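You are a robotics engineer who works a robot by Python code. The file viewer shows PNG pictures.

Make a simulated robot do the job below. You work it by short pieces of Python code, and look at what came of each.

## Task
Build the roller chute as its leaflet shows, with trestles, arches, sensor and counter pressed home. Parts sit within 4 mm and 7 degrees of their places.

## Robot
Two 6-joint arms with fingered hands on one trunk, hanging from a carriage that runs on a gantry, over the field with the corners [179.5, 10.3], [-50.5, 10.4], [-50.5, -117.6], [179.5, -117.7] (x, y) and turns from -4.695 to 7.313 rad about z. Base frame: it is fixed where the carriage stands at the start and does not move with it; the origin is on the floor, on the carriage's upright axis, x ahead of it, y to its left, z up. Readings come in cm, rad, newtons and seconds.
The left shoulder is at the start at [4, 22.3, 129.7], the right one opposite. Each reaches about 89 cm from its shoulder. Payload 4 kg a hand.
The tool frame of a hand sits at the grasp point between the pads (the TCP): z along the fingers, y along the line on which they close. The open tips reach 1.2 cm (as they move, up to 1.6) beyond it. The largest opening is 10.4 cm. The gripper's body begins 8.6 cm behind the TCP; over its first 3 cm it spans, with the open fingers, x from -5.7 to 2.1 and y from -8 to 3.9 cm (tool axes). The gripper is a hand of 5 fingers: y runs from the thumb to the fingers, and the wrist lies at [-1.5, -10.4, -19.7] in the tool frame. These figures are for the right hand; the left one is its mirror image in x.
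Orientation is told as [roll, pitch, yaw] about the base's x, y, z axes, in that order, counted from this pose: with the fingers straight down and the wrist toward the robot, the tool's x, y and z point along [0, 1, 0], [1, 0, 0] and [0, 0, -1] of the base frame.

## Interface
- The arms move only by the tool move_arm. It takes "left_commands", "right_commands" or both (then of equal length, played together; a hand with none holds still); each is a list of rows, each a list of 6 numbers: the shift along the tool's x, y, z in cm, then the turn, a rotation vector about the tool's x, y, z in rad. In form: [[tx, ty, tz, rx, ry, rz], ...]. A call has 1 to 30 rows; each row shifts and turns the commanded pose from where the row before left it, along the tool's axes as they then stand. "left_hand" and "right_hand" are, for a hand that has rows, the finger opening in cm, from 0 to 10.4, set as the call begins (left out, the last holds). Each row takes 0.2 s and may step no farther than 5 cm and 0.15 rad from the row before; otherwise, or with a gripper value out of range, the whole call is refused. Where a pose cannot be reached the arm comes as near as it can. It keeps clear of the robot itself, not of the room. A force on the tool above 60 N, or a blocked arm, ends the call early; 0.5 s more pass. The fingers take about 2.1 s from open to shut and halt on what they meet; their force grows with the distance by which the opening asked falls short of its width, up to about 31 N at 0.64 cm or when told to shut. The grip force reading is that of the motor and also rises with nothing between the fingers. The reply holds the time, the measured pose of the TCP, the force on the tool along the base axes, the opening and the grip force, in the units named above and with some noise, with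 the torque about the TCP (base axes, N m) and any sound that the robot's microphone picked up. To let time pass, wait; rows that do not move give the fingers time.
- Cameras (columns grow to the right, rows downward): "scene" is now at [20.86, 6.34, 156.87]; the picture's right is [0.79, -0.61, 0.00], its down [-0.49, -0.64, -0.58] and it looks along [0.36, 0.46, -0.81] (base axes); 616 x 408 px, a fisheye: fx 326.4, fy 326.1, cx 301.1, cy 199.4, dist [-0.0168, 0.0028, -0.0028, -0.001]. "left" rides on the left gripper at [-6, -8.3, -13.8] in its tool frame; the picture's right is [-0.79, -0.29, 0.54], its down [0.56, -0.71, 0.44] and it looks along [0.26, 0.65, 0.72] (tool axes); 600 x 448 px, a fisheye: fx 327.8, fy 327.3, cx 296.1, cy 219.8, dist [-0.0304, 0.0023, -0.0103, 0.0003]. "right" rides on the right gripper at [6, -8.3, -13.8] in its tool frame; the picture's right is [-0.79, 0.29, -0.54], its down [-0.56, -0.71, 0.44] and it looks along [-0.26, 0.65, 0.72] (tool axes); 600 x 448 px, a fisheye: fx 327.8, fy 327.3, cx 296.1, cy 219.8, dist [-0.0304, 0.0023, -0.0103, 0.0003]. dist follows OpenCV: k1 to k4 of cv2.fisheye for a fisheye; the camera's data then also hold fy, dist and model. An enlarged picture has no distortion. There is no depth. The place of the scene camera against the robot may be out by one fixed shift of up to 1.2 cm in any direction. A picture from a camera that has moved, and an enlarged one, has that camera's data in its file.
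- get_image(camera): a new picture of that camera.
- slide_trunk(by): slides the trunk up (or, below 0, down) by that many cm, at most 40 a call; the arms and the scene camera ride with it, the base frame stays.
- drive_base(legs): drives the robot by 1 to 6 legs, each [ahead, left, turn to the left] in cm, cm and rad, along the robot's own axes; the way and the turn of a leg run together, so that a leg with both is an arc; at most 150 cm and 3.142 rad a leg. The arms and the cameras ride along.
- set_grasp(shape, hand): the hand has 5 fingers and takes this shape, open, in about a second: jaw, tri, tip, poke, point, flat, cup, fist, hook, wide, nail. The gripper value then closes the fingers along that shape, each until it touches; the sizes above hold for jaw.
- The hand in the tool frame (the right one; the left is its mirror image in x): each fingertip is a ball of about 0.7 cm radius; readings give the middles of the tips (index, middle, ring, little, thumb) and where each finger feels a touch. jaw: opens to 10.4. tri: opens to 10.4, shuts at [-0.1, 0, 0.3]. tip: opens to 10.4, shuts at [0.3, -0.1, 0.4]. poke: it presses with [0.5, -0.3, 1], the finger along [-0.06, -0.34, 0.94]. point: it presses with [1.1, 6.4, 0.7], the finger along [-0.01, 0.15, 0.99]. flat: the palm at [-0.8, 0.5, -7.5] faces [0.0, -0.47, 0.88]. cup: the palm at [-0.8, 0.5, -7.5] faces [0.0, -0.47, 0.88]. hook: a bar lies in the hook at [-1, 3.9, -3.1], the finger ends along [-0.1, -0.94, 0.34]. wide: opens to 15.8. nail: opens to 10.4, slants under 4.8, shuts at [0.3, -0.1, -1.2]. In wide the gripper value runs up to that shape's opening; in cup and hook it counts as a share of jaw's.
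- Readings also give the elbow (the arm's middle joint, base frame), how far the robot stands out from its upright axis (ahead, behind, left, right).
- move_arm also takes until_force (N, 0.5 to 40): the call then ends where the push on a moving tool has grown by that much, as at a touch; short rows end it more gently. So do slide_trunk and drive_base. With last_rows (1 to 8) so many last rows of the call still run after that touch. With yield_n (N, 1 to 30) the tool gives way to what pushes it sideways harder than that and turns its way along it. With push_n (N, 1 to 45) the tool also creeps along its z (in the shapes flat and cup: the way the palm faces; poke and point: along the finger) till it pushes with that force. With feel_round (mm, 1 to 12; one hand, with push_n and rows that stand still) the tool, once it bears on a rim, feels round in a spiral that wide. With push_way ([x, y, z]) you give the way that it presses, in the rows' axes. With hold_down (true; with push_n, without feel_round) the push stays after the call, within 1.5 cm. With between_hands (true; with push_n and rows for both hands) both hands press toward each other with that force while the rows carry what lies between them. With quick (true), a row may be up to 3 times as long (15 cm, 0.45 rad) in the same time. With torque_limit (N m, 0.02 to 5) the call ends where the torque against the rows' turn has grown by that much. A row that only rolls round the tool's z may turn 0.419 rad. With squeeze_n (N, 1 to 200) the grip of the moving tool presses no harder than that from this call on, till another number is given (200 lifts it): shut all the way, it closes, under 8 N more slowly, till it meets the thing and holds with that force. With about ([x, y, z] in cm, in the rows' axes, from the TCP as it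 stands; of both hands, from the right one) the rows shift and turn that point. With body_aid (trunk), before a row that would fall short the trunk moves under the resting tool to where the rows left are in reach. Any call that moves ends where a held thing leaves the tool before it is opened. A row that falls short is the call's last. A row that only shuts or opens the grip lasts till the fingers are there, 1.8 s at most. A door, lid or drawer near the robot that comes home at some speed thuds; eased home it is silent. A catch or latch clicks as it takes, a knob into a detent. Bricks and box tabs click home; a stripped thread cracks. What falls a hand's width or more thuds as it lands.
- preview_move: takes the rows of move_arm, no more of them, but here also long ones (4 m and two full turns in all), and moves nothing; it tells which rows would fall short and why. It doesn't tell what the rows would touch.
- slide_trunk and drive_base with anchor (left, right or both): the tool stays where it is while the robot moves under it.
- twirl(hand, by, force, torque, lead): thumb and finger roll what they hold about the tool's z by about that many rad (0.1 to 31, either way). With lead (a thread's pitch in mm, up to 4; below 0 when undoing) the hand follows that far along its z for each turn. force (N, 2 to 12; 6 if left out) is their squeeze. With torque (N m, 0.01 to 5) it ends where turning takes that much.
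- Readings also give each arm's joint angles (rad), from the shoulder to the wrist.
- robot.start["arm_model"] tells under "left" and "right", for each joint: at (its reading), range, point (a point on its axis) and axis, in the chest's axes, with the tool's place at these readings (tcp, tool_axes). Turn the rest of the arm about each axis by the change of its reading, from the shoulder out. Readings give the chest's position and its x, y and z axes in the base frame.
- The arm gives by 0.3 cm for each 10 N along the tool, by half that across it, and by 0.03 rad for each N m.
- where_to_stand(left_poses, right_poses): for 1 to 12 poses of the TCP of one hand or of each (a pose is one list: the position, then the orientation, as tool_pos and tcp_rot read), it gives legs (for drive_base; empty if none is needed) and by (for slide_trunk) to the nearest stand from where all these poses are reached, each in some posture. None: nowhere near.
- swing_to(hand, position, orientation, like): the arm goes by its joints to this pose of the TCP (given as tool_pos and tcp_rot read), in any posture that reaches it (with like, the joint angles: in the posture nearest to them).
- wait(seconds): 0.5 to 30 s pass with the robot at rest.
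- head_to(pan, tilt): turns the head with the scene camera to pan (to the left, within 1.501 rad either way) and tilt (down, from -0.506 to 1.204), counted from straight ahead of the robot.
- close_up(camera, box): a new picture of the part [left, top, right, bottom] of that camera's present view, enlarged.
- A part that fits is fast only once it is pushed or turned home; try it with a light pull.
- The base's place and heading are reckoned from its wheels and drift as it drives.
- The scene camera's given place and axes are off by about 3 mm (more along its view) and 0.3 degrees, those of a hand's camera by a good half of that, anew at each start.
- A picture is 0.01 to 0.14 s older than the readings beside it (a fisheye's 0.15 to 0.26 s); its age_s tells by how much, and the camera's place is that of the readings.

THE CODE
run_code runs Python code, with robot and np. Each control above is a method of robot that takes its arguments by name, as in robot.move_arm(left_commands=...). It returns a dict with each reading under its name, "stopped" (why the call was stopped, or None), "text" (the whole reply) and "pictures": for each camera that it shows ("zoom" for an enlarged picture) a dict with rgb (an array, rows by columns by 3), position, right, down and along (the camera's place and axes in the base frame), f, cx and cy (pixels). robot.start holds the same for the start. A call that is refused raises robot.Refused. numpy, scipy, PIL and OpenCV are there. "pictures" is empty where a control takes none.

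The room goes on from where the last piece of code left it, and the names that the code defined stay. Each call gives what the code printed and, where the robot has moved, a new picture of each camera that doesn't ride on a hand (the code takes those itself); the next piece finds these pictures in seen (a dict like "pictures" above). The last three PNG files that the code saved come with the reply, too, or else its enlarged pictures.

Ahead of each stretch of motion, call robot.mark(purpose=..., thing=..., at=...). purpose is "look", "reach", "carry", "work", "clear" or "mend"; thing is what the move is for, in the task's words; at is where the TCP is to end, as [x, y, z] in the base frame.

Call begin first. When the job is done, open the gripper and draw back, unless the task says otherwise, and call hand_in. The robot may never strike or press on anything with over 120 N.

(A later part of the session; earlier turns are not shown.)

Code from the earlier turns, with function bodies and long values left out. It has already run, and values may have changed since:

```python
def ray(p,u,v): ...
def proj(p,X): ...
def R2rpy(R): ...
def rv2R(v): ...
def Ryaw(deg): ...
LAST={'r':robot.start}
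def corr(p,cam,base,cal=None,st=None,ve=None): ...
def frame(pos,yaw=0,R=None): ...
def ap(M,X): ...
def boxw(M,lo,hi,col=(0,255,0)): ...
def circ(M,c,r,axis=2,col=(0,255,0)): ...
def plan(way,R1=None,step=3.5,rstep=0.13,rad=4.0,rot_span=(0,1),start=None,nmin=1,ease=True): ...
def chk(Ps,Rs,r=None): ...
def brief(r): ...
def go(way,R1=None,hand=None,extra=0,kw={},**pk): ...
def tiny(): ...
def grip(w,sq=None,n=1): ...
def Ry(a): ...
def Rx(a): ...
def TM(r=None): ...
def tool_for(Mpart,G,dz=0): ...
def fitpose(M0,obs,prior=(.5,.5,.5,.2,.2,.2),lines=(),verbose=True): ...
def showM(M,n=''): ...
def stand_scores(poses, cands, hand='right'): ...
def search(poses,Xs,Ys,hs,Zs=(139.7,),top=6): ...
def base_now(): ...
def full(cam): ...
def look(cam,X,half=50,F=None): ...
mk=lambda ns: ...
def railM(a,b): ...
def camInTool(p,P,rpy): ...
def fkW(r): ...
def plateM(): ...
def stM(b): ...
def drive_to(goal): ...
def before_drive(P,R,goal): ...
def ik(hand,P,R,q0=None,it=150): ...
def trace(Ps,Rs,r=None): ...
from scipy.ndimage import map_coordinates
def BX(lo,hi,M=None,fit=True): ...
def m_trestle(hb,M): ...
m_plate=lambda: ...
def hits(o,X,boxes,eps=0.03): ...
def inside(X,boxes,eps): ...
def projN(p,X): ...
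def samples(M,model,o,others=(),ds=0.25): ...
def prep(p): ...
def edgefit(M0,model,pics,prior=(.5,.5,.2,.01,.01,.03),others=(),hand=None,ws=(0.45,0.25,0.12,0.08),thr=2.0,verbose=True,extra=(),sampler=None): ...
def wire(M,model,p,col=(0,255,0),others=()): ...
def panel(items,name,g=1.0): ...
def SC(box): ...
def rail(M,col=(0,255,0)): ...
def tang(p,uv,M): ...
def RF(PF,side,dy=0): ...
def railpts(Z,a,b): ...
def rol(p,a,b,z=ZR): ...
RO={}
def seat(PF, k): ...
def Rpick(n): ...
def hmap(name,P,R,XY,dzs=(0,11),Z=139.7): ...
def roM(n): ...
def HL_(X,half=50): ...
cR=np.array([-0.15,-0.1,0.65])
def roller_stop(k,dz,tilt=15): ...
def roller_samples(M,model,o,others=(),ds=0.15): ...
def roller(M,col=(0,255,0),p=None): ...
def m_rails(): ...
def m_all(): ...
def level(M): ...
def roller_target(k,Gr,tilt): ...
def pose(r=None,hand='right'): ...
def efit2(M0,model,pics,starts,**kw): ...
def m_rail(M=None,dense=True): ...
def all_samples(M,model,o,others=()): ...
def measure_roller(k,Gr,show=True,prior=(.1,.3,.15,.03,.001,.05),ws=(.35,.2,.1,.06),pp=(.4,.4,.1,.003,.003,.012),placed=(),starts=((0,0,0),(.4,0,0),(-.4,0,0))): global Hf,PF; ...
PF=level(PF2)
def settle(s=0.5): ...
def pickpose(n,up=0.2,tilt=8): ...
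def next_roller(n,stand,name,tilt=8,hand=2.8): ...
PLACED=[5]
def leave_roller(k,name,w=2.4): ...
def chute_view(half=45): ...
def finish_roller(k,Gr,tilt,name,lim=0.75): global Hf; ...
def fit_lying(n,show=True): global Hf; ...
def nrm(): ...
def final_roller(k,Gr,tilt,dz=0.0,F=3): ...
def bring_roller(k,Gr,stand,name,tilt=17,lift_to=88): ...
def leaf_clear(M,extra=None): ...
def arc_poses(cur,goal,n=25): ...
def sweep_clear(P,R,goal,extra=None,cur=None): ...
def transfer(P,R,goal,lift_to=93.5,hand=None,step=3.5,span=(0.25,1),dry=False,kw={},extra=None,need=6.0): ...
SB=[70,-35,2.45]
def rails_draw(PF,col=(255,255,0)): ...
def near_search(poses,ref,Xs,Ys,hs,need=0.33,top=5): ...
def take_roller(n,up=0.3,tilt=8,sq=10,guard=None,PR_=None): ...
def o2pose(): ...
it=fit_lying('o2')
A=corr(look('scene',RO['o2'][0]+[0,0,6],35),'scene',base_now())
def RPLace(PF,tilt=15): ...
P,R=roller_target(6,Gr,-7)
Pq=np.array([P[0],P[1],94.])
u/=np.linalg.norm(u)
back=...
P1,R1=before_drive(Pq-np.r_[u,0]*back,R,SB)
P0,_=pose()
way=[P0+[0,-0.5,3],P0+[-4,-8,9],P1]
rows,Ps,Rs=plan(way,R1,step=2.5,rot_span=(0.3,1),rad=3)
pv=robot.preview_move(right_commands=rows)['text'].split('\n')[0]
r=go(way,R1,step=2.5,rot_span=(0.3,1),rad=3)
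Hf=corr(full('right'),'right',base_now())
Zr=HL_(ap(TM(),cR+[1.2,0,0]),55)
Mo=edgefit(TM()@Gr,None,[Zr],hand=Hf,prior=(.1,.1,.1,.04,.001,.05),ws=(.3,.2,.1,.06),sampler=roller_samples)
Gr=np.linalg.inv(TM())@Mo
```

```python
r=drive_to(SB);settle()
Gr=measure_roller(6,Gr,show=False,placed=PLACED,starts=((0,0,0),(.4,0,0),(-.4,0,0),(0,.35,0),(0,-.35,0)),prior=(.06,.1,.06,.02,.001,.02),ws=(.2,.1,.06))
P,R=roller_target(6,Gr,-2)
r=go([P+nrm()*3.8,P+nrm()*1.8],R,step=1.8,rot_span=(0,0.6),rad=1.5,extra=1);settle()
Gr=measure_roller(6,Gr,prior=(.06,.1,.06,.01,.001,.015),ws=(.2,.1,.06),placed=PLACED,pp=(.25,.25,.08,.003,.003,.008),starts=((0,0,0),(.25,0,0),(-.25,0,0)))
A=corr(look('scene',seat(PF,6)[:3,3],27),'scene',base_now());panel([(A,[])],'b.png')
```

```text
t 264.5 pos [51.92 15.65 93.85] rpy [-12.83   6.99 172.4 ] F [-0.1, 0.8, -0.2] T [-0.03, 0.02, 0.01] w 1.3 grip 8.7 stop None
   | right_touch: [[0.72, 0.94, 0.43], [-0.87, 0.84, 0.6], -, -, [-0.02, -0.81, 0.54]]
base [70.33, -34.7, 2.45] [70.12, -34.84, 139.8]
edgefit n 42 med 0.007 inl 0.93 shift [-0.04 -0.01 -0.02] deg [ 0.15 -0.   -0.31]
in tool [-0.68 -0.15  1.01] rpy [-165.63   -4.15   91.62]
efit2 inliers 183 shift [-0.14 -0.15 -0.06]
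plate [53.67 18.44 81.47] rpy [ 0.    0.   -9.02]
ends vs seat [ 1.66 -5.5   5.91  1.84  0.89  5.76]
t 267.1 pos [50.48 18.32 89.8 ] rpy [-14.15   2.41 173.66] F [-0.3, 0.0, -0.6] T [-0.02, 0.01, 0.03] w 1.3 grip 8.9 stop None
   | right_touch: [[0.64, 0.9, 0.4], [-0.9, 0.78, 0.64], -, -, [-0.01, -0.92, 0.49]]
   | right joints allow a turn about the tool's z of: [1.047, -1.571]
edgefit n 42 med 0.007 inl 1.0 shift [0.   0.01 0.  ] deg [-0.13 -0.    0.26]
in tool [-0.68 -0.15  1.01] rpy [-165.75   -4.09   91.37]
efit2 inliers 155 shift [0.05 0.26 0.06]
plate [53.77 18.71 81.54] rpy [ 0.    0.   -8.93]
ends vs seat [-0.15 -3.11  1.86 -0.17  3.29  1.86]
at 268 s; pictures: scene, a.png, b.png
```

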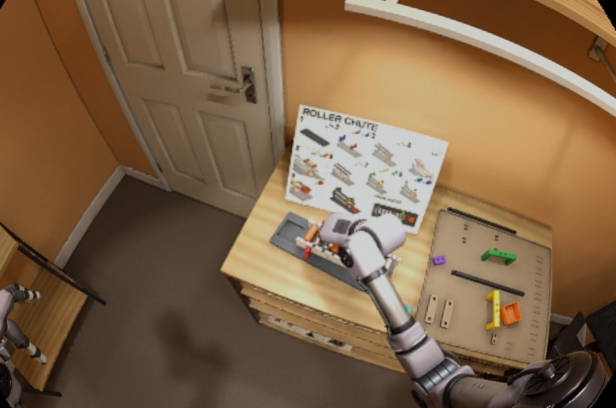

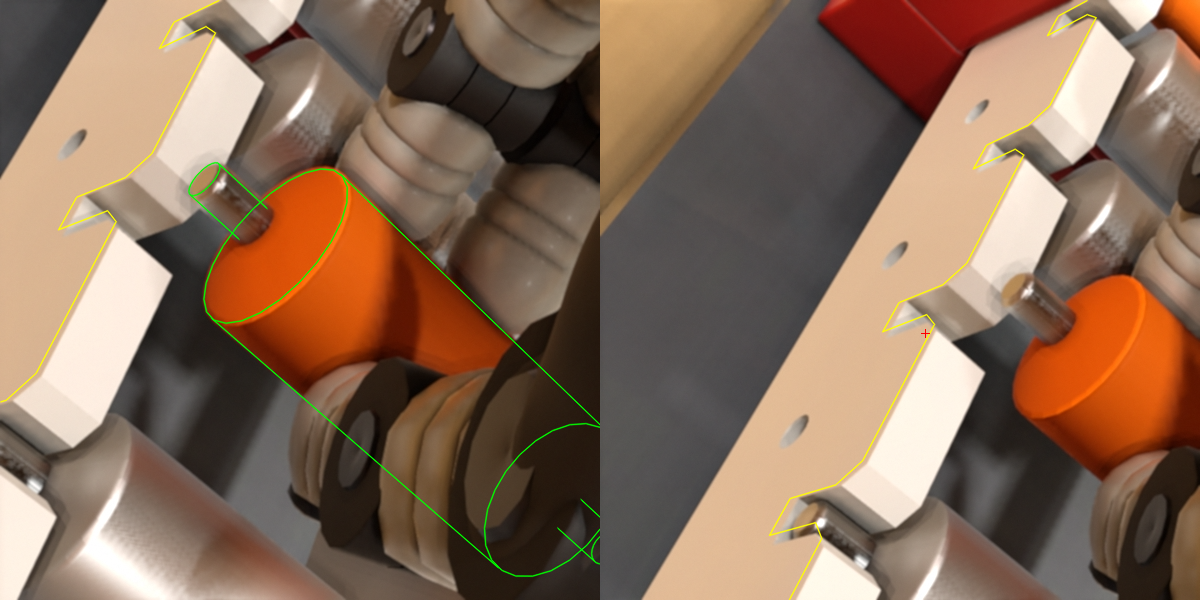

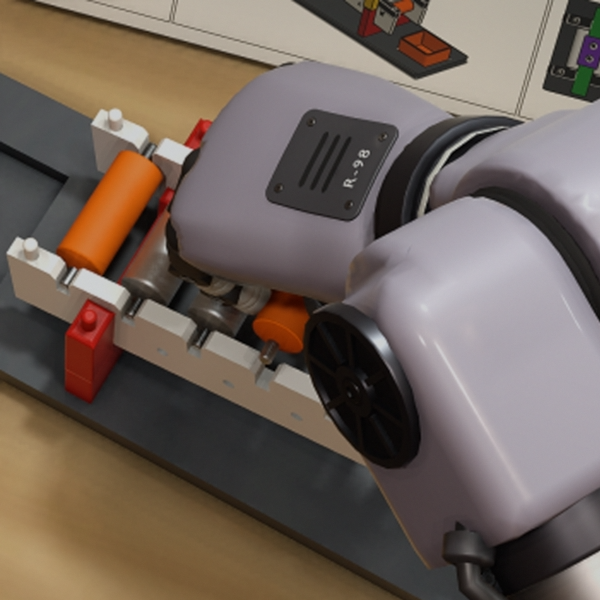

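```python
r=final_roller(6,Gr,-2,dz=0.3,F=2.5)
Gr=measure_roller(6,Gr,prior=(.06,.1,.06,.01,.001,.015),ws=(.12,.1,.06),placed=PLACED,pp=(.2,.2,.08,.003,.003,.008),starts=((0,0,0),))
```

```text
t 269.1 pos [50.63 18.06 88.7 ] rpy [-14.15   2.46 173.61] F [0.3, 0.6, 0.0] T [0.02, -0.01, 0.01] w 1.31 grip 9.0 stop stopped in row 5 (right hand): the force on the tool changed by as much as was asked; the commanded pose now lies on the row's line, as far along as the tool got
   | right_touch: [[0.71, 0.95, 0.52], [-0.96, 0.77, 0.58], -, -, [-0.02, -0.96, 0.52]]
   | right joints allow a turn about the tool's z of: [1.047, -1.745]
   | stopped in row 5 (right hand): the force on the tool changed by as much as was asked; the commanded pose now lies on the row's line, as far along as the tool got
ends vs seat [-0.16 -3.38  0.7  -0.18  3.02  0.7 ]
edgefit n 36 med 0.011 inl 0.97 shift [ 0.01  0.05 -0.02] deg [-0.35 -0.    0.62]
in tool [-0.62 -0.14  1.01] rpy [-166.05   -3.94   90.77]
efit2 inliers 152 shift [-0.05 -0.21  0.02]
plate [53.68 18.55 81.57] rpy [ 0.    0.   -8.95]
ends vs seat [-0.06 -3.26  0.63 -0.15  3.14  0.67]
at 269 s; pictures: scene, a.png
```

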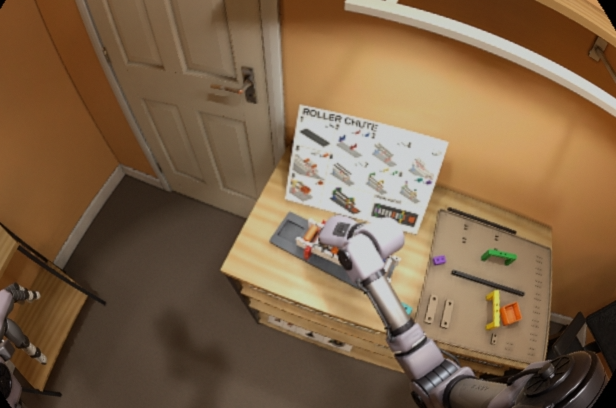

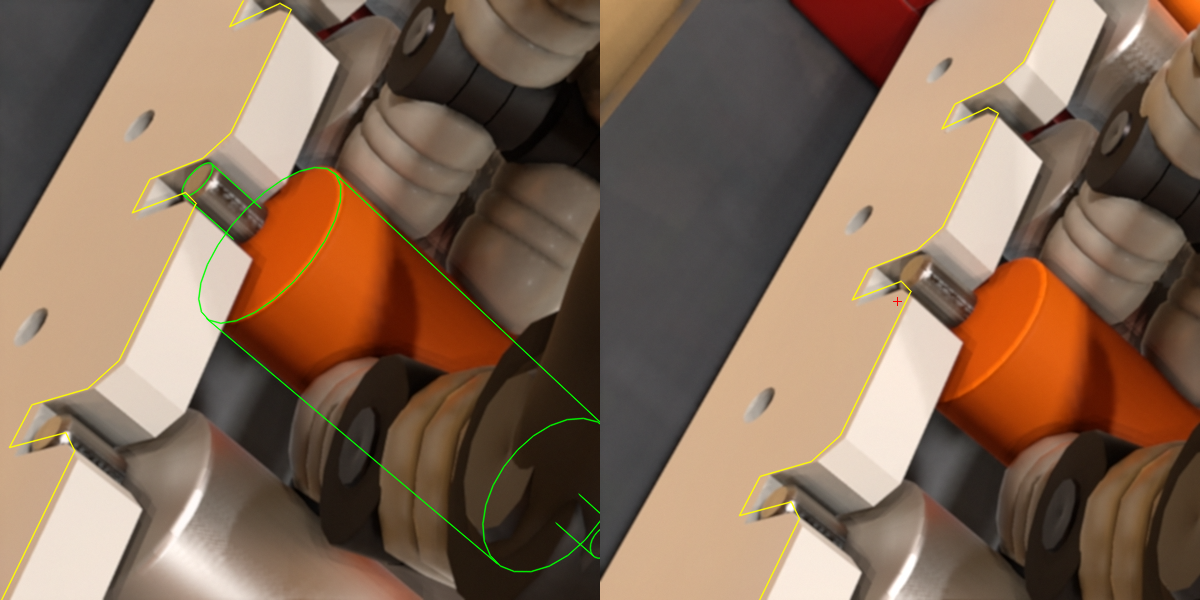

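```python
leave_roller(6,'orange roller',w=2.05)
Hf=corr(full('right'),'right',base_now());Zr=HL_(ap(TM(),cR+[1.2,0,0]),60)
A=corr(look('scene',[85,47,81],28),'scene',base_now())
panel([(Zr,roller(seat(PF,6),p=Zr)),(A,[])],'a.png')
```

```text
t 271.0 pos [50.51 18.02 89.19] rpy [-14.21   2.41 173.61] F [-1.4, 0.0, 1.9] T [-0.02, 0.03, 0.0] w 2.24 grip 0.1 stop None
   | right_touch: [[1.2, 2.11, 1.26], -, -, -, [0.27, -2.03, 1.1]]
   | right joints allow a turn about the tool's z of: [1.047, -1.571]
at 271 s; pictures: scene, a.png
```

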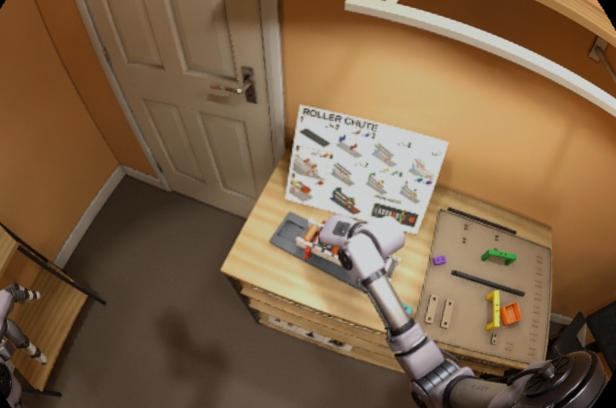

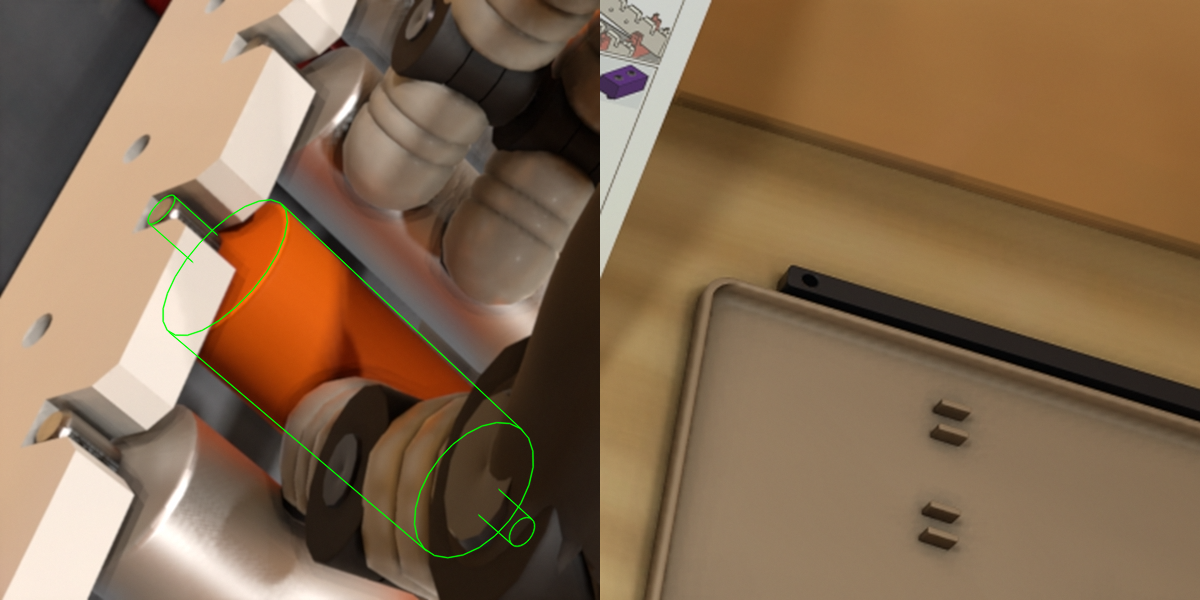

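```python
def BF(PF,side): return RF(PF,side)@frame([0,0,3.35])
Rb_=Ryaw(90)@Ry(-6);Rp_=Ryaw(81.2)@Ry(-12)
poses=[((96.2,25.5,81.6),Rb_),((96.2,25.5,91),Rb_),(ap(BF(PF,-1),(-2.8,0,1.2)),Rp_),(ap(BF(PF,-1),(-2.8,0,6)),Rp_),((93,47.5,81.3),Rb_),((93,47.5,90),Rb_),(ap(BF(PF,1),(-1.4,0,1.2)),Rp_),((75,22,95),Rp_)]
cur=base_now();print(stand_scores(poses,np.array([cur+[139.7]]))[0])
near_search(poses[:4],cur,range(62,100,3),range(-46,-25,3),np.arange(2.1,2.9,0.05),need=0.25)
near_search(poses,cur,range(62,100,3),range(-46,-25,3),np.arange(2.1,2.9,0.05),need=0.15)
near_search(poses[4:],cur,range(62,100,3),range(-46,-25,3),np.arange(2.1,2.9,0.05),need=0.25)
```

```text
[[ 0.32 -2.61  0.13  0.1  -0.05  0.41  0.28  0.36]]
best margin 0.24
[ 74.  -46.    2.4 139.7] [0.41 0.24 0.26 0.25] 14
[ 62.   -46.     2.25 139.7 ] [0.28 0.28 0.25 0.23] 21
[ 65.  -46.    2.3 139.7] [0.29 0.23 0.26 0.25] 18
[ 71.   -46.     2.35 139.7 ] [0.38 0.27 0.25 0.23] 15
[ 68.  -46.    2.3 139.7] [0.36 0.3  0.23 0.21] 17
best margin 0.13
[ 95.  -28.    2.8 139.7] [0.41 0.14 0.13 0.2  0.59 0.25 0.2  0.16] 38
[ 92.  -31.    2.7 139.7] [0.48 0.18 0.12 0.16 0.48 0.4  0.15 0.23] 31
[ 89.   -31.     2.65 139.7 ] [0.46 0.11 0.14 0.12 0.47 0.41 0.26 0.25] 26
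[ 92.  -28.    2.7 139.7] [0.45 0.22 0.13 0.11 0.6  0.37 0.23 0.23] 31
[ 86.   -34.     2.55 139.7 ] [0.57 0.26 0.12 0.1  0.2  0.54 0.2  0.32] 19
best margin 0.27
[ 77.  -34.    2.6 139.7] [0.26 0.27 0.35 0.27] 12
[ 80.  -34.    2.6 139.7] [0.28 0.33 0.32 0.26] 15
[ 80.  -31.    2.6 139.7] [0.39 0.27 0.26 0.26] 16
[ 83.  -34.    2.6 139.7] [0.27 0.39 0.3  0.27] 18
[ 86.  -34.    2.6 139.7] [0.26 0.46 0.28 0.28] 21
at 271 s; pictures: none, as the robot has not moved
```

```python
near_search(poses[:2],cur,range(62,100,3),range(-46,-25,3),np.arange(1.9,2.9,0.05),need=0.35)
near_search(poses[2:4],[72,-42,2.25],range(50,100,3),range(-52,-25,3),np.arange(1.9,2.9,0.05),need=0.3)
Rb0=Ryaw(90);Rp0=Ryaw(81.2)@Ry(-6)
poses0=[((96,25.5,81.6),Rb0),((96,25.5,90),Rb0),(ap(BF(PF,-1),(-2.8,0,1.2)),Rp0),(ap(BF(PF,-1),(-2.8,0,6)),Rp0),((80,22,94),Rp0)]
near_search(poses0,cur,range(62,100,3),range(-49,-25,3),np.arange(2.1,2.9,0.05),need=0.25)
c,sc,Q=search(poses0,[74],[-46],[2.4],top=1);print(Q[0])
```

```text
best margin 0.74
[ 71.  -34.    2.2 139.7] [0.52 0.44] 10
[ 77.   -37.     2.35 139.7 ] [0.57 0.35] 11
[ 74.   -34.     2.25 139.7 ] [0.56 0.45] 11
[ 71.  -37.    2.2 139.7] [0.52 0.47] 11
[ 74.   -37.     2.25 139.7 ] [0.55 0.48] 11
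best margin 0.57
[ 71.  -43.    2.5 139.7] [0.34 0.33] 10
[ 68.  -46.    2.4 139.7] [0.32 0.31] 11
[ 71.   -46.     2.45 139.7 ] [0.34 0.33] 11
[ 68.   -43.     2.45 139.7 ] [0.32 0.31] 11
[ 68.   -49.     2.35 139.7 ] [0.32 0.31] 12
best margin 0.3
[ 74.  -49.    2.4 139.7] [0.3  0.31 0.3  0.31 0.64] 16
[ 71.   -49.     2.35 139.7 ] [0.29 0.34 0.3  0.29 0.67] 18
[ 68.  -49.    2.3 139.7] [0.28 0.37 0.29 0.27 0.7 ] 20
[ 65.   -49.     2.25 139.7 ] [0.28 0.4  0.28 0.26 0.73] 22
[ 62.  -49.    2.2 139.7] [0.26 0.42 0.27 0.25 0.77] 25
[ 74.  -46.    2.4 139.7] 0.24 [0.31 0.24 0.27 0.26 0.6 ]
[[-0.31  0.78  0.    1.24  0.25 -0.56  1.03]
 [-0.63  1.11  0.    1.54  0.29 -0.62  1.42]
 [ 0.5  -0.13  0.    0.97 -0.75 -1.27  1.15]
 [ 0.52 -0.14  0.    1.1  -0.74 -1.38  1.05]
 [-0.07  0.58  0.    1.73 -0.03 -1.4   1.07]]
at 271 s; pictures: none, as the robot has not moved
```

```python
robot.mark(purpose='reach',thing='cover bar',at=[95.8,25.55,81.6])
SC1=[74,-47.5,2.4]
transfer([80,14,93.6],Ryaw(115),SC1,lift_to=93.3,hand=2.6)
r=go([[95.8,25.5,90],[95.8,25.55,86]],Rb0,step=2.8,rot_span=(0,0.7),rad=3,extra=1);settle()
BH=1.1
def m_bar(): return [BX((-13.65,-.53,0),(13.65,.53,BH))]
def bar(M,col=(0,255,0)):
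    d=boxw(M,(-13.65,-.53,0),(13.65,.53,BH),col)
    for s in(1,-1):d+=circ(M,(s*12.72,0,BH),0.3,col=col)
    return d
MB1=frame([99.0,25.55,80.37],np.radians(-0.36))
Hf=corr(full('right'),'right',base_now());Z=[HL_(ap(MB1,(-12,0,.5)),50),HL_(ap(MB1,(12,0,.5)),50)]
panel([(p,bar(MB1)) for p in Z],'a.png',g=0.6);panel([(Hf,[]),chute_view(45)],'b.png')
```

```text
12 {'margin': np.float64(0.47), 'err': np.float64(0.0), 'dq': np.float64(0.22), 'q': array([-0.53,  0.92,  0.  ,  1.98,  0.24, -0.87,  0.98])} every row is in reach to [73.2  26.98 93.6 ] [  0.     0.   117.86] held back 0 clear 7.6
t 273.9 pos [73.53 27.12 93.57] rpy [  0.17  -0.11 117.57] F [0.5, -0.1, -0.1] T [-0.01, 0.01, 0.01] w 2.66 grip 0.0 stop None
   | right joints allow a turn about the tool's z of: [1.571, -0.698]
t 275.4 pos [79.94 14.27 93.54] rpy [ -0.06  -0.06 114.94] F [-1.2, -1.1, -0.1] T [-0.01, -0.02, 0.01] w 2.66 grip 0.2 stop None
base [73.35, -47.45, 2.394] [73.61, -47.61, 139.78]
t 278.4 pos [95.97 25.58 86.07] rpy [-0.06  0.   90.07] F [-0.1, 0.0, -0.1] T [0.02, 0.03, -0.01] w 2.66 grip 0.1 stop None
   | right joints allow a turn about the tool's z of: [1.92, -0.349]
at 279 s; pictures: scene, a.png, b.png
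```

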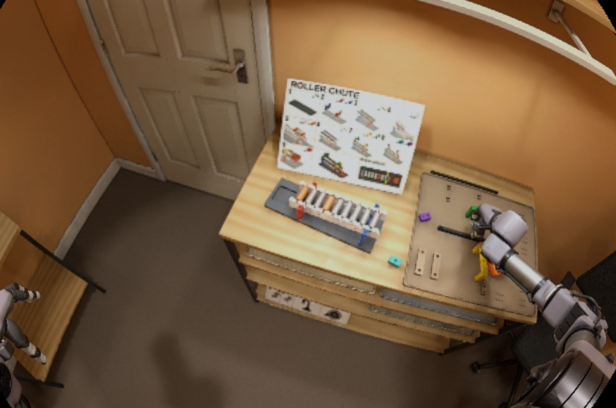

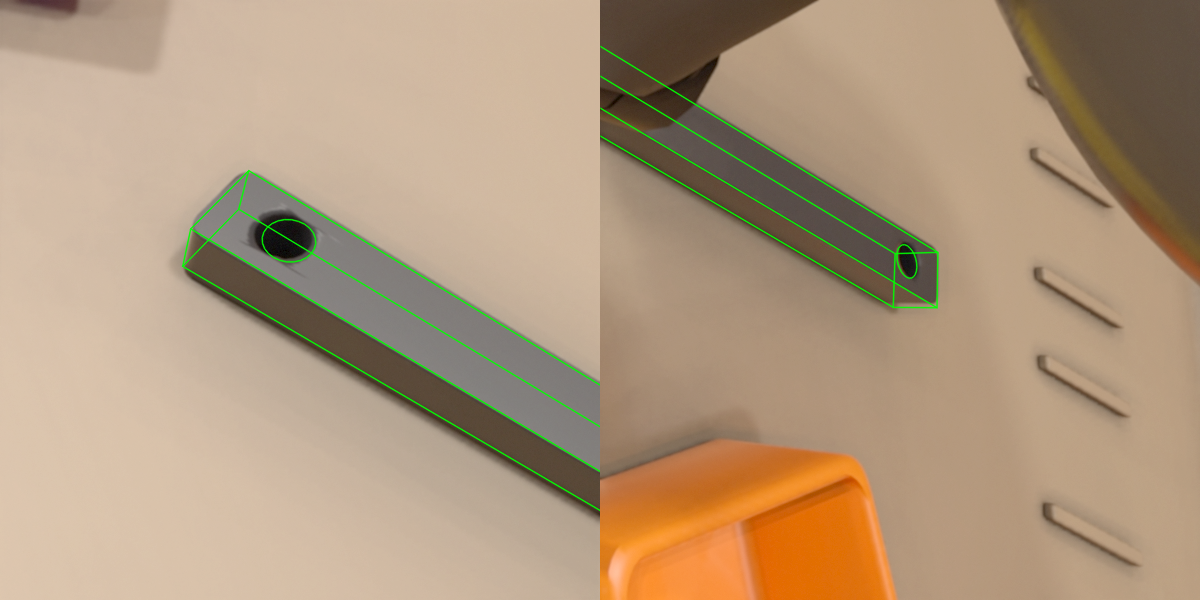

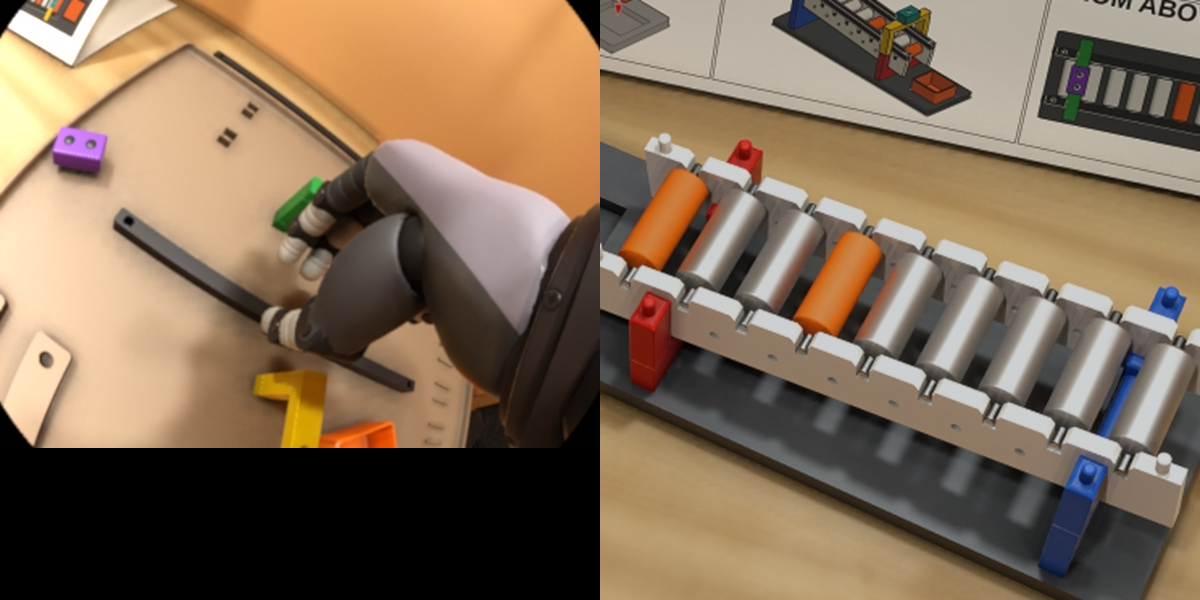

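```python
MB1=edgefit(MB1,m_bar(),Z+[HL_(ap(MB1,(-7,0,.5)),50)],hand=Hf,prior=(.2,.2,.03,.005,.002,.01),ws=(.2,.1,.06));showM(MB1)
c_=ap(MB1,(-2.95,0,0))
r=go([[c_[0],c_[1],81.45]],Ryaw(np.degrees(np.arctan2(MB1[1,0],MB1[0,0]))+90),step=1.2,kw=dict(until_force=2.5))
print(pose()[0])
r=grip(0,sq=12,n=3)
if r['right_finger_force']<10:r=settle();brief(r)
Hf=corr(full('right'),'right',base_now());Z=[HL_(ap(MB1,(-12,0,.5)),50),HL_(ap(MB1,(-3.5,0,.5)),50)]
panel([(p,bar(MB1)) for p in Z],'a.png',g=0.6)
```

```text
edgefit n 113 med 0.008 inl 0.88 shift [-0.05 -0.03  0.01] deg [-0.1  -0.04  0.31]
 [98.95 25.52 80.38] rpy [-0.1  -0.04 -0.05]
t 281.7 pos [95.91 25.69 81.63] rpy [-0.06  0.   90.07] F [0.4, -0.2, 0.4] T [0.0, -0.02, -0.01] w 2.66 grip 0.0 stop stopped in row 6 (right hand): the force on the tool changed by as much as was asked; the commanded pose now lies on the row's line, as far along as the tool got
   | right_touch: [-, -, -, -, [0.47, -2.42, 1.18]]
   | right joints allow a turn about the tool's z of: [1.571, -0.349]
   | stopped in row 6 (right hand): the force on the tool changed by as much as was asked; the commanded pose now lies on the row's line, as far along as the tool got
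[95.88 25.65 81.47]
t 283.0 pos [95.92 25.67 81.63] rpy [-0.06  0.   90.07] F [0.5, -0.3, 0.1] T [0.0, -0.02, -0.02] w 0.7 grip 11.7 stop None
   | right_mean force: [-0.16, -0.04, 0.9]
   | right_touch: [[0.59, 0.43, 0.36], [-1.0, 0.36, 0.28], -, -, [-0.03, -0.72, 0.21]]
   | right joints allow a turn about the tool's z of: [1.571, -0.349]
tips [[0.57, 0.86, 0.42], [-1.05, 0.9, 0.31], [-2.62, -0.69, -5.74], [-4.23, -1.05, -6.28], [0.04, -1.3, 0.28]]
at 283 s; pictures: scene, a.png
```

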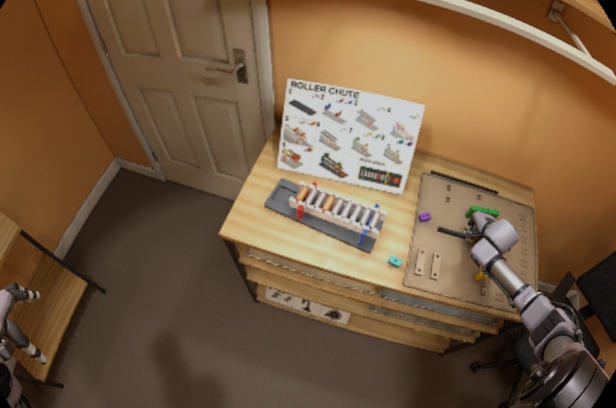

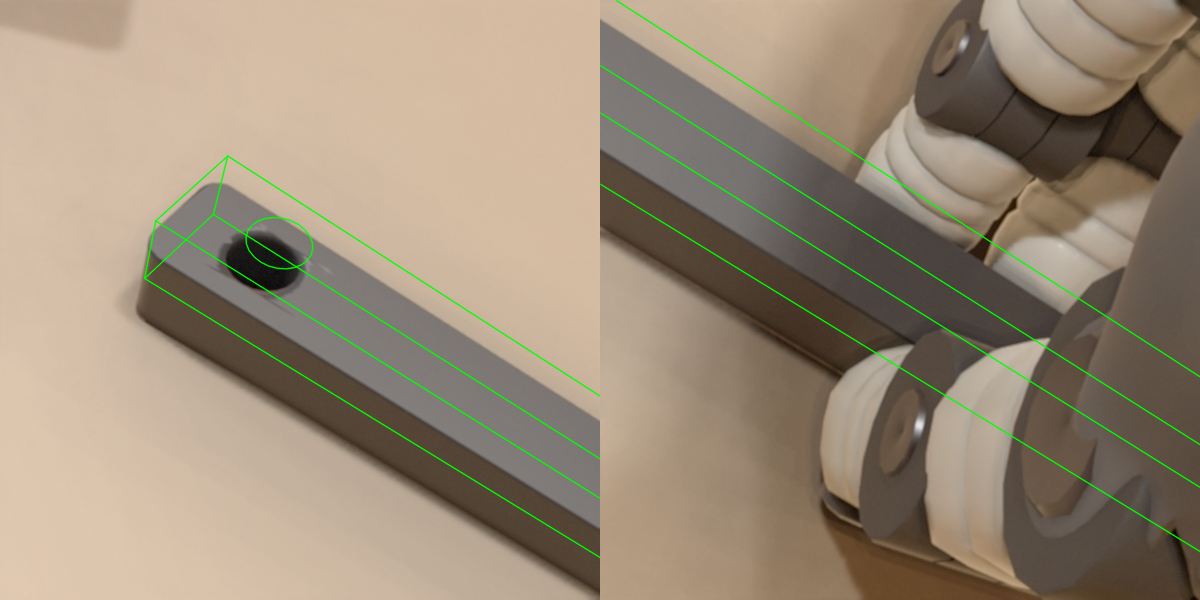

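```python
Gb=np.linalg.inv(TM())@MB1@frame([0,-0.33,0])
robot.mark(purpose='carry',thing='cover bar',at=[50.3,15.8,89.3])
P0,_=pose()
r=go([P0+[0,0,2.5],P0+[-1.5,0,7]],None,step=1.5,rad=2,extra=1);settle()
def bar_samples(M,model,o,others=()):
    X,D=samples(M,model,o,others,ds=0.25);oc=ap(np.linalg.inv(M),o);X=list(X);D=list(D)
    for x in np.arange(-13.3,13.4,0.3):   # the crease between top and near side
        X.append((x,0.52*np.sign(oc[1]),BH-0.01));D.append((1,0,0))
    for s in(1,-1):
        for a in np.linspace(0,2*np.pi,17)[:-1]:X.append((s*12.76+0.33*np.cos(a),0.33*np.sin(a),BH));D.append((-np.sin(a),np.cos(a),0))
    return np.array(X),np.array(D,float)
def fit_bar(Gb,prior=(.15,.2,.15,.1,.03,.03),ws=(.5,.3,.15,.08,.05),starts=((0,0,0),),others=()):
    global Hf
    Hf=corr(full('right'),'right',base_now());M=TM()@Gb
    Z=[HL_(ap(M,(-12,0,.5)),50),HL_(ap(M,(12,0,.5)),50),HL_(ap(M,(-7,0,.5)),50)]
    M=edgefit(M,m_bar(),Z,hand=Hf,prior=prior,ws=ws,sampler=bar_samples,others=others);G2=np.linalg.inv(TM())@M;showM(G2,'bar in tool');return G2,M,Z
Gb,M,Z=fit_bar(Gb)
panel([(p,bar(M)) for p in Z[:2]],'a.png',g=0.6)
```

```text
t 284.9 pos [94.51 25.68 88.68] rpy [-0.06  0.   90.07] F [-0.1, 0.2, -1.5] T [-0.03, 0.03, 0.02] w 0.61 grip 12.1 stop None
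   | right_touch: [[0.63, 0.38, 0.37], [-1.01, 0.33, 0.41], -, -, [-0.02, -0.68, 0.27]]
   | right joints allow a turn about the tool's z of: [2.094, -0.524]
edgefit n 103 med 0.021 inl 0.84 shift [ 0.06 -0.12 -0.15] deg [-3.37  0.24  0.12]
bar in tool [-3.12 -0.58  1.24] rpy [ 176.43   -0.26 -179.92]
at 285 s; pictures: scene, a.png
```

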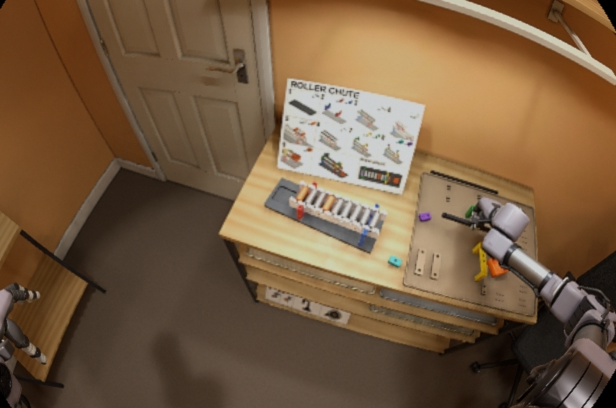

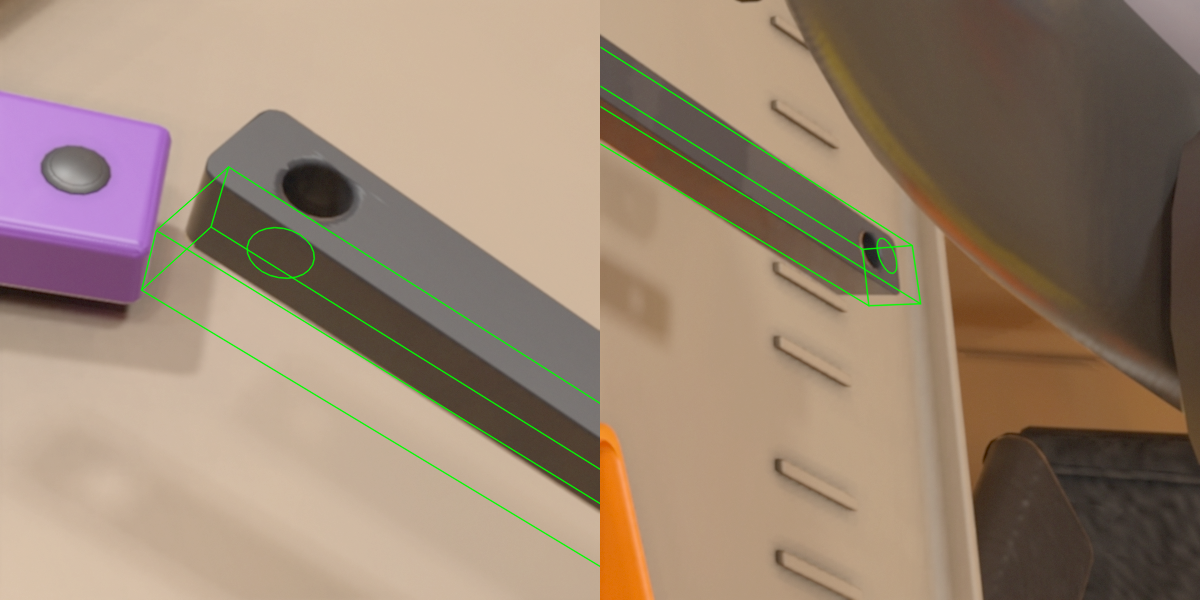

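```python
o=[(Z[0],(-12.76,0,BH),(317,190)),(Z[0],(-13.6,-.5,0),(190,240)),(Z[0],(-13.6,.5,BH),(273,110)),(Z[1],(12.76,0,BH),(272,251)),(Z[1],(13.6,-.5,0),(251,293)),(Z[1],(13.6,-.5,BH),(298,293))]
M=fitpose(M,o,prior=(.2,.2,.3,.1,.1,.1))
Gb,M,Z=fit_bar(np.linalg.inv(TM())@M,ws=(.15,.08,.05));showM(M)
A=corr(look('scene',ap(M,(-6,0,0)),35),'scene',base_now())
panel([(p,bar(M)) for p in Z[:2]],'a.png',g=0.6);panel([(A,bar(M))],'b.png',g=0.6)
```

```text
shift [-0.06  0.38  0.07] rot deg [ 2.23  1.6  -0.98] res [  0.3   1.5  -1.  -10.8   0.5   1.    0.2  -1.4  -2.    0.3   1.8   0.7]
edgefit n 252 med 0.008 inl 0.97 shift [ 0.13 -0.35  0.41] deg [-3.08  2.36  1.45]
bar in tool [-3.19 -0.54  0.77] rpy [175.63  -4.24 179.79]
 [97.7  24.97 87.71] rpy [-4.27  4.21  0.27]
at 285 s; pictures: a.png, b.png
```

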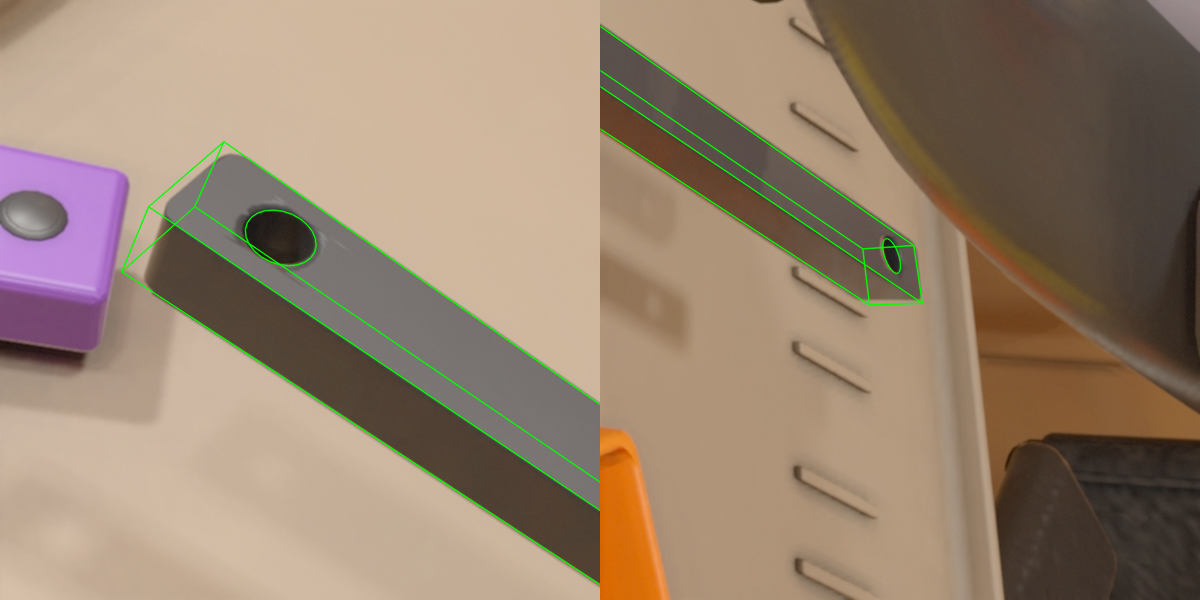

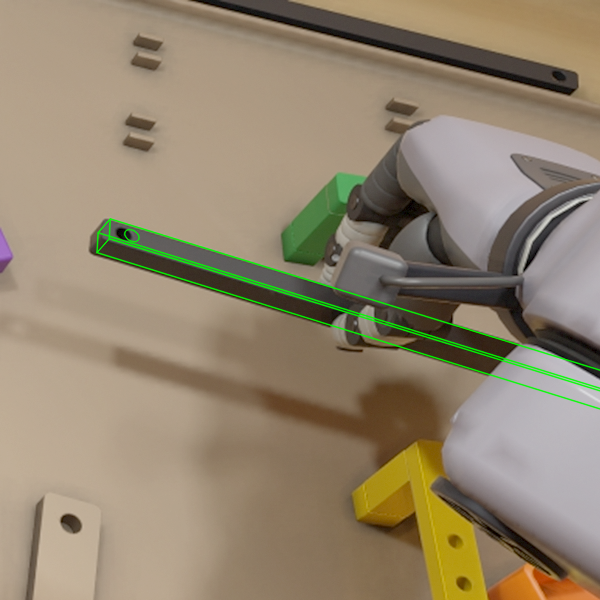

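```python
BL=13.56
def m_bar(): return [BX((-BL,-.53,0),(BL,.53,BH))]
def bar(M,col=(0,255,0)):
    d=boxw(M,(-BL,-.53,0),(BL,.53,BH),col)
    for s in(1,-1):d+=circ(M,(s*12.74,0,BH),0.33,col=col)
    return d
def bar_samples(M,model,o,others=()):
    X,D=samples(M,model,o,others,ds=0.25);oc=ap(np.linalg.inv(M),o);X=list(X);D=list(D)
    for x in np.arange(-13.3,13.4,0.3):X.append((x,0.52*np.sign(oc[1]),BH-0.01));D.append((1,0,0))
    for s in(1,-1):
        for a in np.linspace(0,2*np.pi,25)[:-1]:X.append((s*12.74+0.33*np.cos(a),0.33*np.sin(a),BH));D.append((-np.sin(a),np.cos(a),0))
    return np.array(X),np.array(D,float)
PINCH={'x':-3.1,'ztop':0.05}
def fit_bar(Gb,prior=(.15,.02,.03,.08,.03,.03),ws=(.3,.15,.08,.05),others=(),pics=None):
    global Hf
    Hf=corr(full('right'),'right',base_now())
    tp=np.array(LAST['r']['right_fingertips']);PINCH.setdefault('ys',[]).append(((tp[0,1]+tp[1,1])/2+tp[4,1])/2);yc=np.mean(PINCH['ys'][-4:])
    O=frame([PINCH['x'],0,BH-0.3]);Oi=np.linalg.inv(O);Gp=Gb@O;Gp[1,3]=yc-0.03;Gp[2,3]=PINCH['ztop']+0.3;M=TM()@Gp@Oi
    Z=pics or [HL_(ap(M,(-12,0,.5)),50),HL_(ap(M,(12,0,.5)),50),HL_(ap(M,(-7,0,.5)),50)]
    def smp(Mp,model,o,others=()):
        X,D=bar_samples(Mp@Oi,model,o,others);return ap(Oi,X),D
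    M=edgefit(TM()@Gp,m_bar(),Z,hand=Hf,prior=prior,ws=ws,sampler=smp,others=others)@Oi;G2=np.linalg.inv(TM())@M;showM(G2,'bar in tool');print('pinch',(G2@O)[:3,3]);return G2,M,Z
Gb,M,Z=fit_bar(Gb@frame([0,0,0],R=rv2R(np.radians([2,-2,-1.2]))),ws=(.5,.3,.15,.08,.05));showM(M)
panel([(p,bar(M)) for p in Z[:2]],'a.png',g=0.6);panel([(A,bar(M))],'b.png',g=0.6)
```

```text
edgefit n 227 med 0.005 inl 0.84 shift [-0.18 -0.    0.01] deg [-4.   -0.55 -0.47]
bar in tool [-3.02 -0.32  1.21] rpy [ 173.56   -1.59 -178.7 ]
pinch [ 0.05 -0.16  0.33]
 [97.53 25.18 87.27] rpy [-6.34  1.56 -1.24]
at 285 s; pictures: a.png, b.png
```

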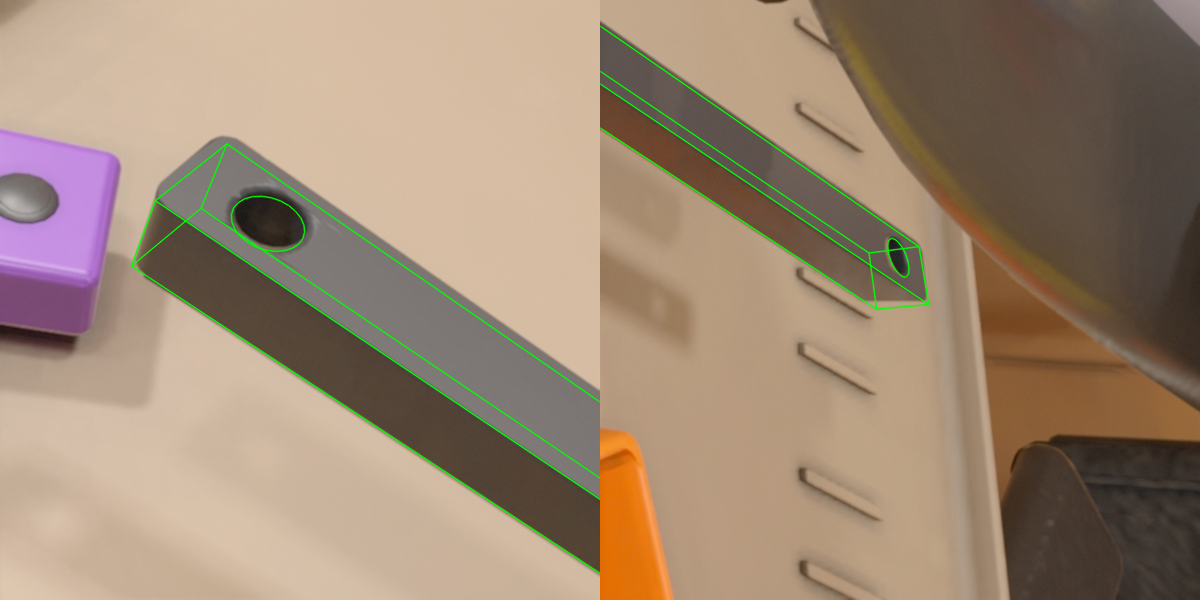

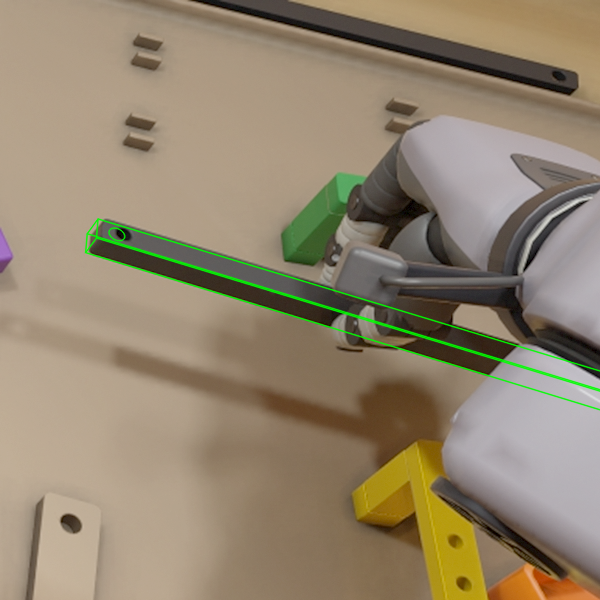

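```python
Zf=[HL_(ap(M,(-12,0,.5)),50),HL_(ap(M,(12,0,.5)),50),HL_(ap(M,(-7,0,.5)),50)]
BW=0.53;HR=0.33
def m_bar(): return [BX((-BL,-BW,0),(BL,BW,BH))]
def bar(M,col=(0,255,0)):
    d=boxw(M,(-BL,-BW,0),(BL,BW,BH),col)
    for s in(1,-1):d+=circ(M,(s*12.74,0,BH),HR,col=col)
    return d
def bar_samples(M,model,o,others=()):
    X,D=samples(M,model,o,others,ds=0.25);oc=ap(np.linalg.inv(M),o);X=list(X);D=list(D)
    for x in np.arange(-13.3,13.4,0.3):X.append((x,(BW-.01)*np.sign(oc[1]),BH-0.01));D.append((1,0,0))
    for s in(1,-1):
        for a in np.linspace(0,2*np.pi,25)[:-1]:X.append((s*12.74+HR*np.cos(a),HR*np.sin(a),BH));D.append((-np.sin(a),np.cos(a),0))
    return np.array(X),np.array(D,float)
def subedge(p,uv,nr,w=9):
    s=np.linspace(-w,w,8*w+1);t=np.array([-nr[1],nr[0]]);im=prep(p)
    at=lambda dn:sum(np.stack([map_coordinates(im[...,c],[uv[1]+(s+dn)*nr[1]+dt*t[1],uv[0]+(s+dn)*nr[0]+dt*t[0]],order=1) for c in range(3)],-1) for dt in range(-6,7,2))
    g=np.linalg.norm(at(.75)-at(-.75),axis=-1);return uv+s[g.argmax()]*nr
# angular width of the silhouette along the bar, and the crease's share of it
for p,xs in((Zf[0],(-12,-11,-10)),(Zf[2],(-9,-7.5,-6)),(Zf[1],(8,10,12))):
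    for x in xs:
        pts=[]
        for y,z in((BW,BH),(-BW,BH),(-BW,0)):
            a=proj(p,ap(M,(x,y,z)));b=proj(p,ap(M,(x+.1,y,z)));t=(b-a)/np.linalg.norm(b-a);q=subedge(p,a,np.array([-t[1],t[0]]),12)
            d=M[:3,:3].T@ray(p,*q);pts.append(np.arctan2(d[1],-d[2]))
        print(x,np.round(np.array(pts),4),'width',round(pts[0]-pts[2],4),'top',round(pts[0]-pts[1],4),'side',round(pts[1]-pts[2],4))
print(ap(np.linalg.inv(M),Zf[0]['position']));tiny()
```

```text
-12 [0.7  0.64 0.6 ] width 0.0956 top 0.0567 side 0.0389
-11 [0.7  0.64 0.6 ] width 0.0957 top 0.0568 side 0.0389
-10 [0.7  0.64 0.6 ] width 0.0956 top 0.0567 side 0.0389
-9 [0.7  0.64 0.6 ] width 0.0955 top 0.0566 side 0.0389
-7.5 [0.7  0.64 0.6 ] width 0.0955 top 0.0565 side 0.039
-6 [0.7  0.64 0.6 ] width 0.0953 top 0.0565 side 0.0388
8 [0.69 0.64 0.6 ] width 0.0937 top 0.0551 side 0.0386
10 [0.69 0.64 0.6 ] width 0.0941 top 0.0546 side 0.0395
12 [0.69 0.64 0.59] width 0.1067 top 0.0579 side 0.0488
[ -9.59 -10.13  14.02]
at 285 s; pictures: t.png
```

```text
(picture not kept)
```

```python
BW=0.55;BH=1.15;HR=0.35;PINCH['ztop']=-0.02
Gb,M,Z=fit_bar(Gb@frame([0,0,-0.05],R=rv2R(np.radians([2.5,.6,.4]))),prior=(.15,.04,.08,.08,.03,.03),ws=(.15,.08,.05,.04));showM(M)
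panel([(p,bar(M)) for p in Z[:2]],'a.png',g=0.6)
P,R=tool_for(BF(PF,-1),Gb,3.2);print(P,np.degrees(R2rpy(R)))
way=[[82,18,95.5],P+[0,0,2.8],P]
rows,Ps,Rs=plan(way,R,step=2.6,rot_span=(0.05,0.8),rad=3.5);print(len(rows),chk(Ps,Rs))
for p_,R_ in zip(Ps[::2],Rs[::2]):print(ap(frame(p_,R=R_)@Gb,[(-13.6,0,0),(0,0,0),(13.6,0,0)]).ravel())
print(robot.preview_move(right_commands=rows)['text'].split('\n')[0])
```

```text
edgefit n 261 med 0.007 inl 0.98 shift [ 0.02 -0.07  0.13] deg [-0.34  0.05  0.02]
bar in tool [-3.04 -0.34  1.12] rpy [ 175.73   -2.27 -179.06]
pinch [ 0.02 -0.22  0.15]
 [97.55 25.17 87.36] rpy [-4.17  2.24 -0.88]
[49.73 16.13 92.34] [-8.34 -4.11 82.43]
21 {'margin': np.float64(0.27), 'err': np.float64(0.01), 'dq': np.float64(0.12), 'q': array([ 0.53, -0.12,  0.  ,  0.98, -0.81, -1.29,  1.11])}
[ 82.97  24.78  88.45  96.56  24.57  87.92 110.15  24.37  87.39]
[ 79.02  22.56  90.51  92.61  22.16  90.18 106.2   21.76  89.86]
[ 75.08  20.4   92.51  88.67  19.74  92.46 102.25  19.09  92.41]
[70.76 18.65 94.05 84.33 17.74 94.27 97.89 16.83 94.49]
[65.73 18.31 94.05 79.27 17.14 94.54 92.81 15.97 95.02]
[60.66 18.22 93.79 74.16 16.8  94.54 87.66 15.37 95.29]
[55.59 18.14 93.53 69.05 16.45 94.54 82.51 14.76 95.55]
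[50.54 18.05 93.28 63.94 16.1  94.54 77.34 14.15 95.81]
[45.47 17.87 93.1  58.83 15.77 94.52 72.19 13.66 95.94]
[40.41 17.58 92.65 53.77 15.48 94.07 67.13 13.37 95.48]
[39.47 17.53 90.24 52.83 15.42 91.65 66.2  13.32 93.07]
every row is in reach
at 285 s; pictures: scene, a.png
```

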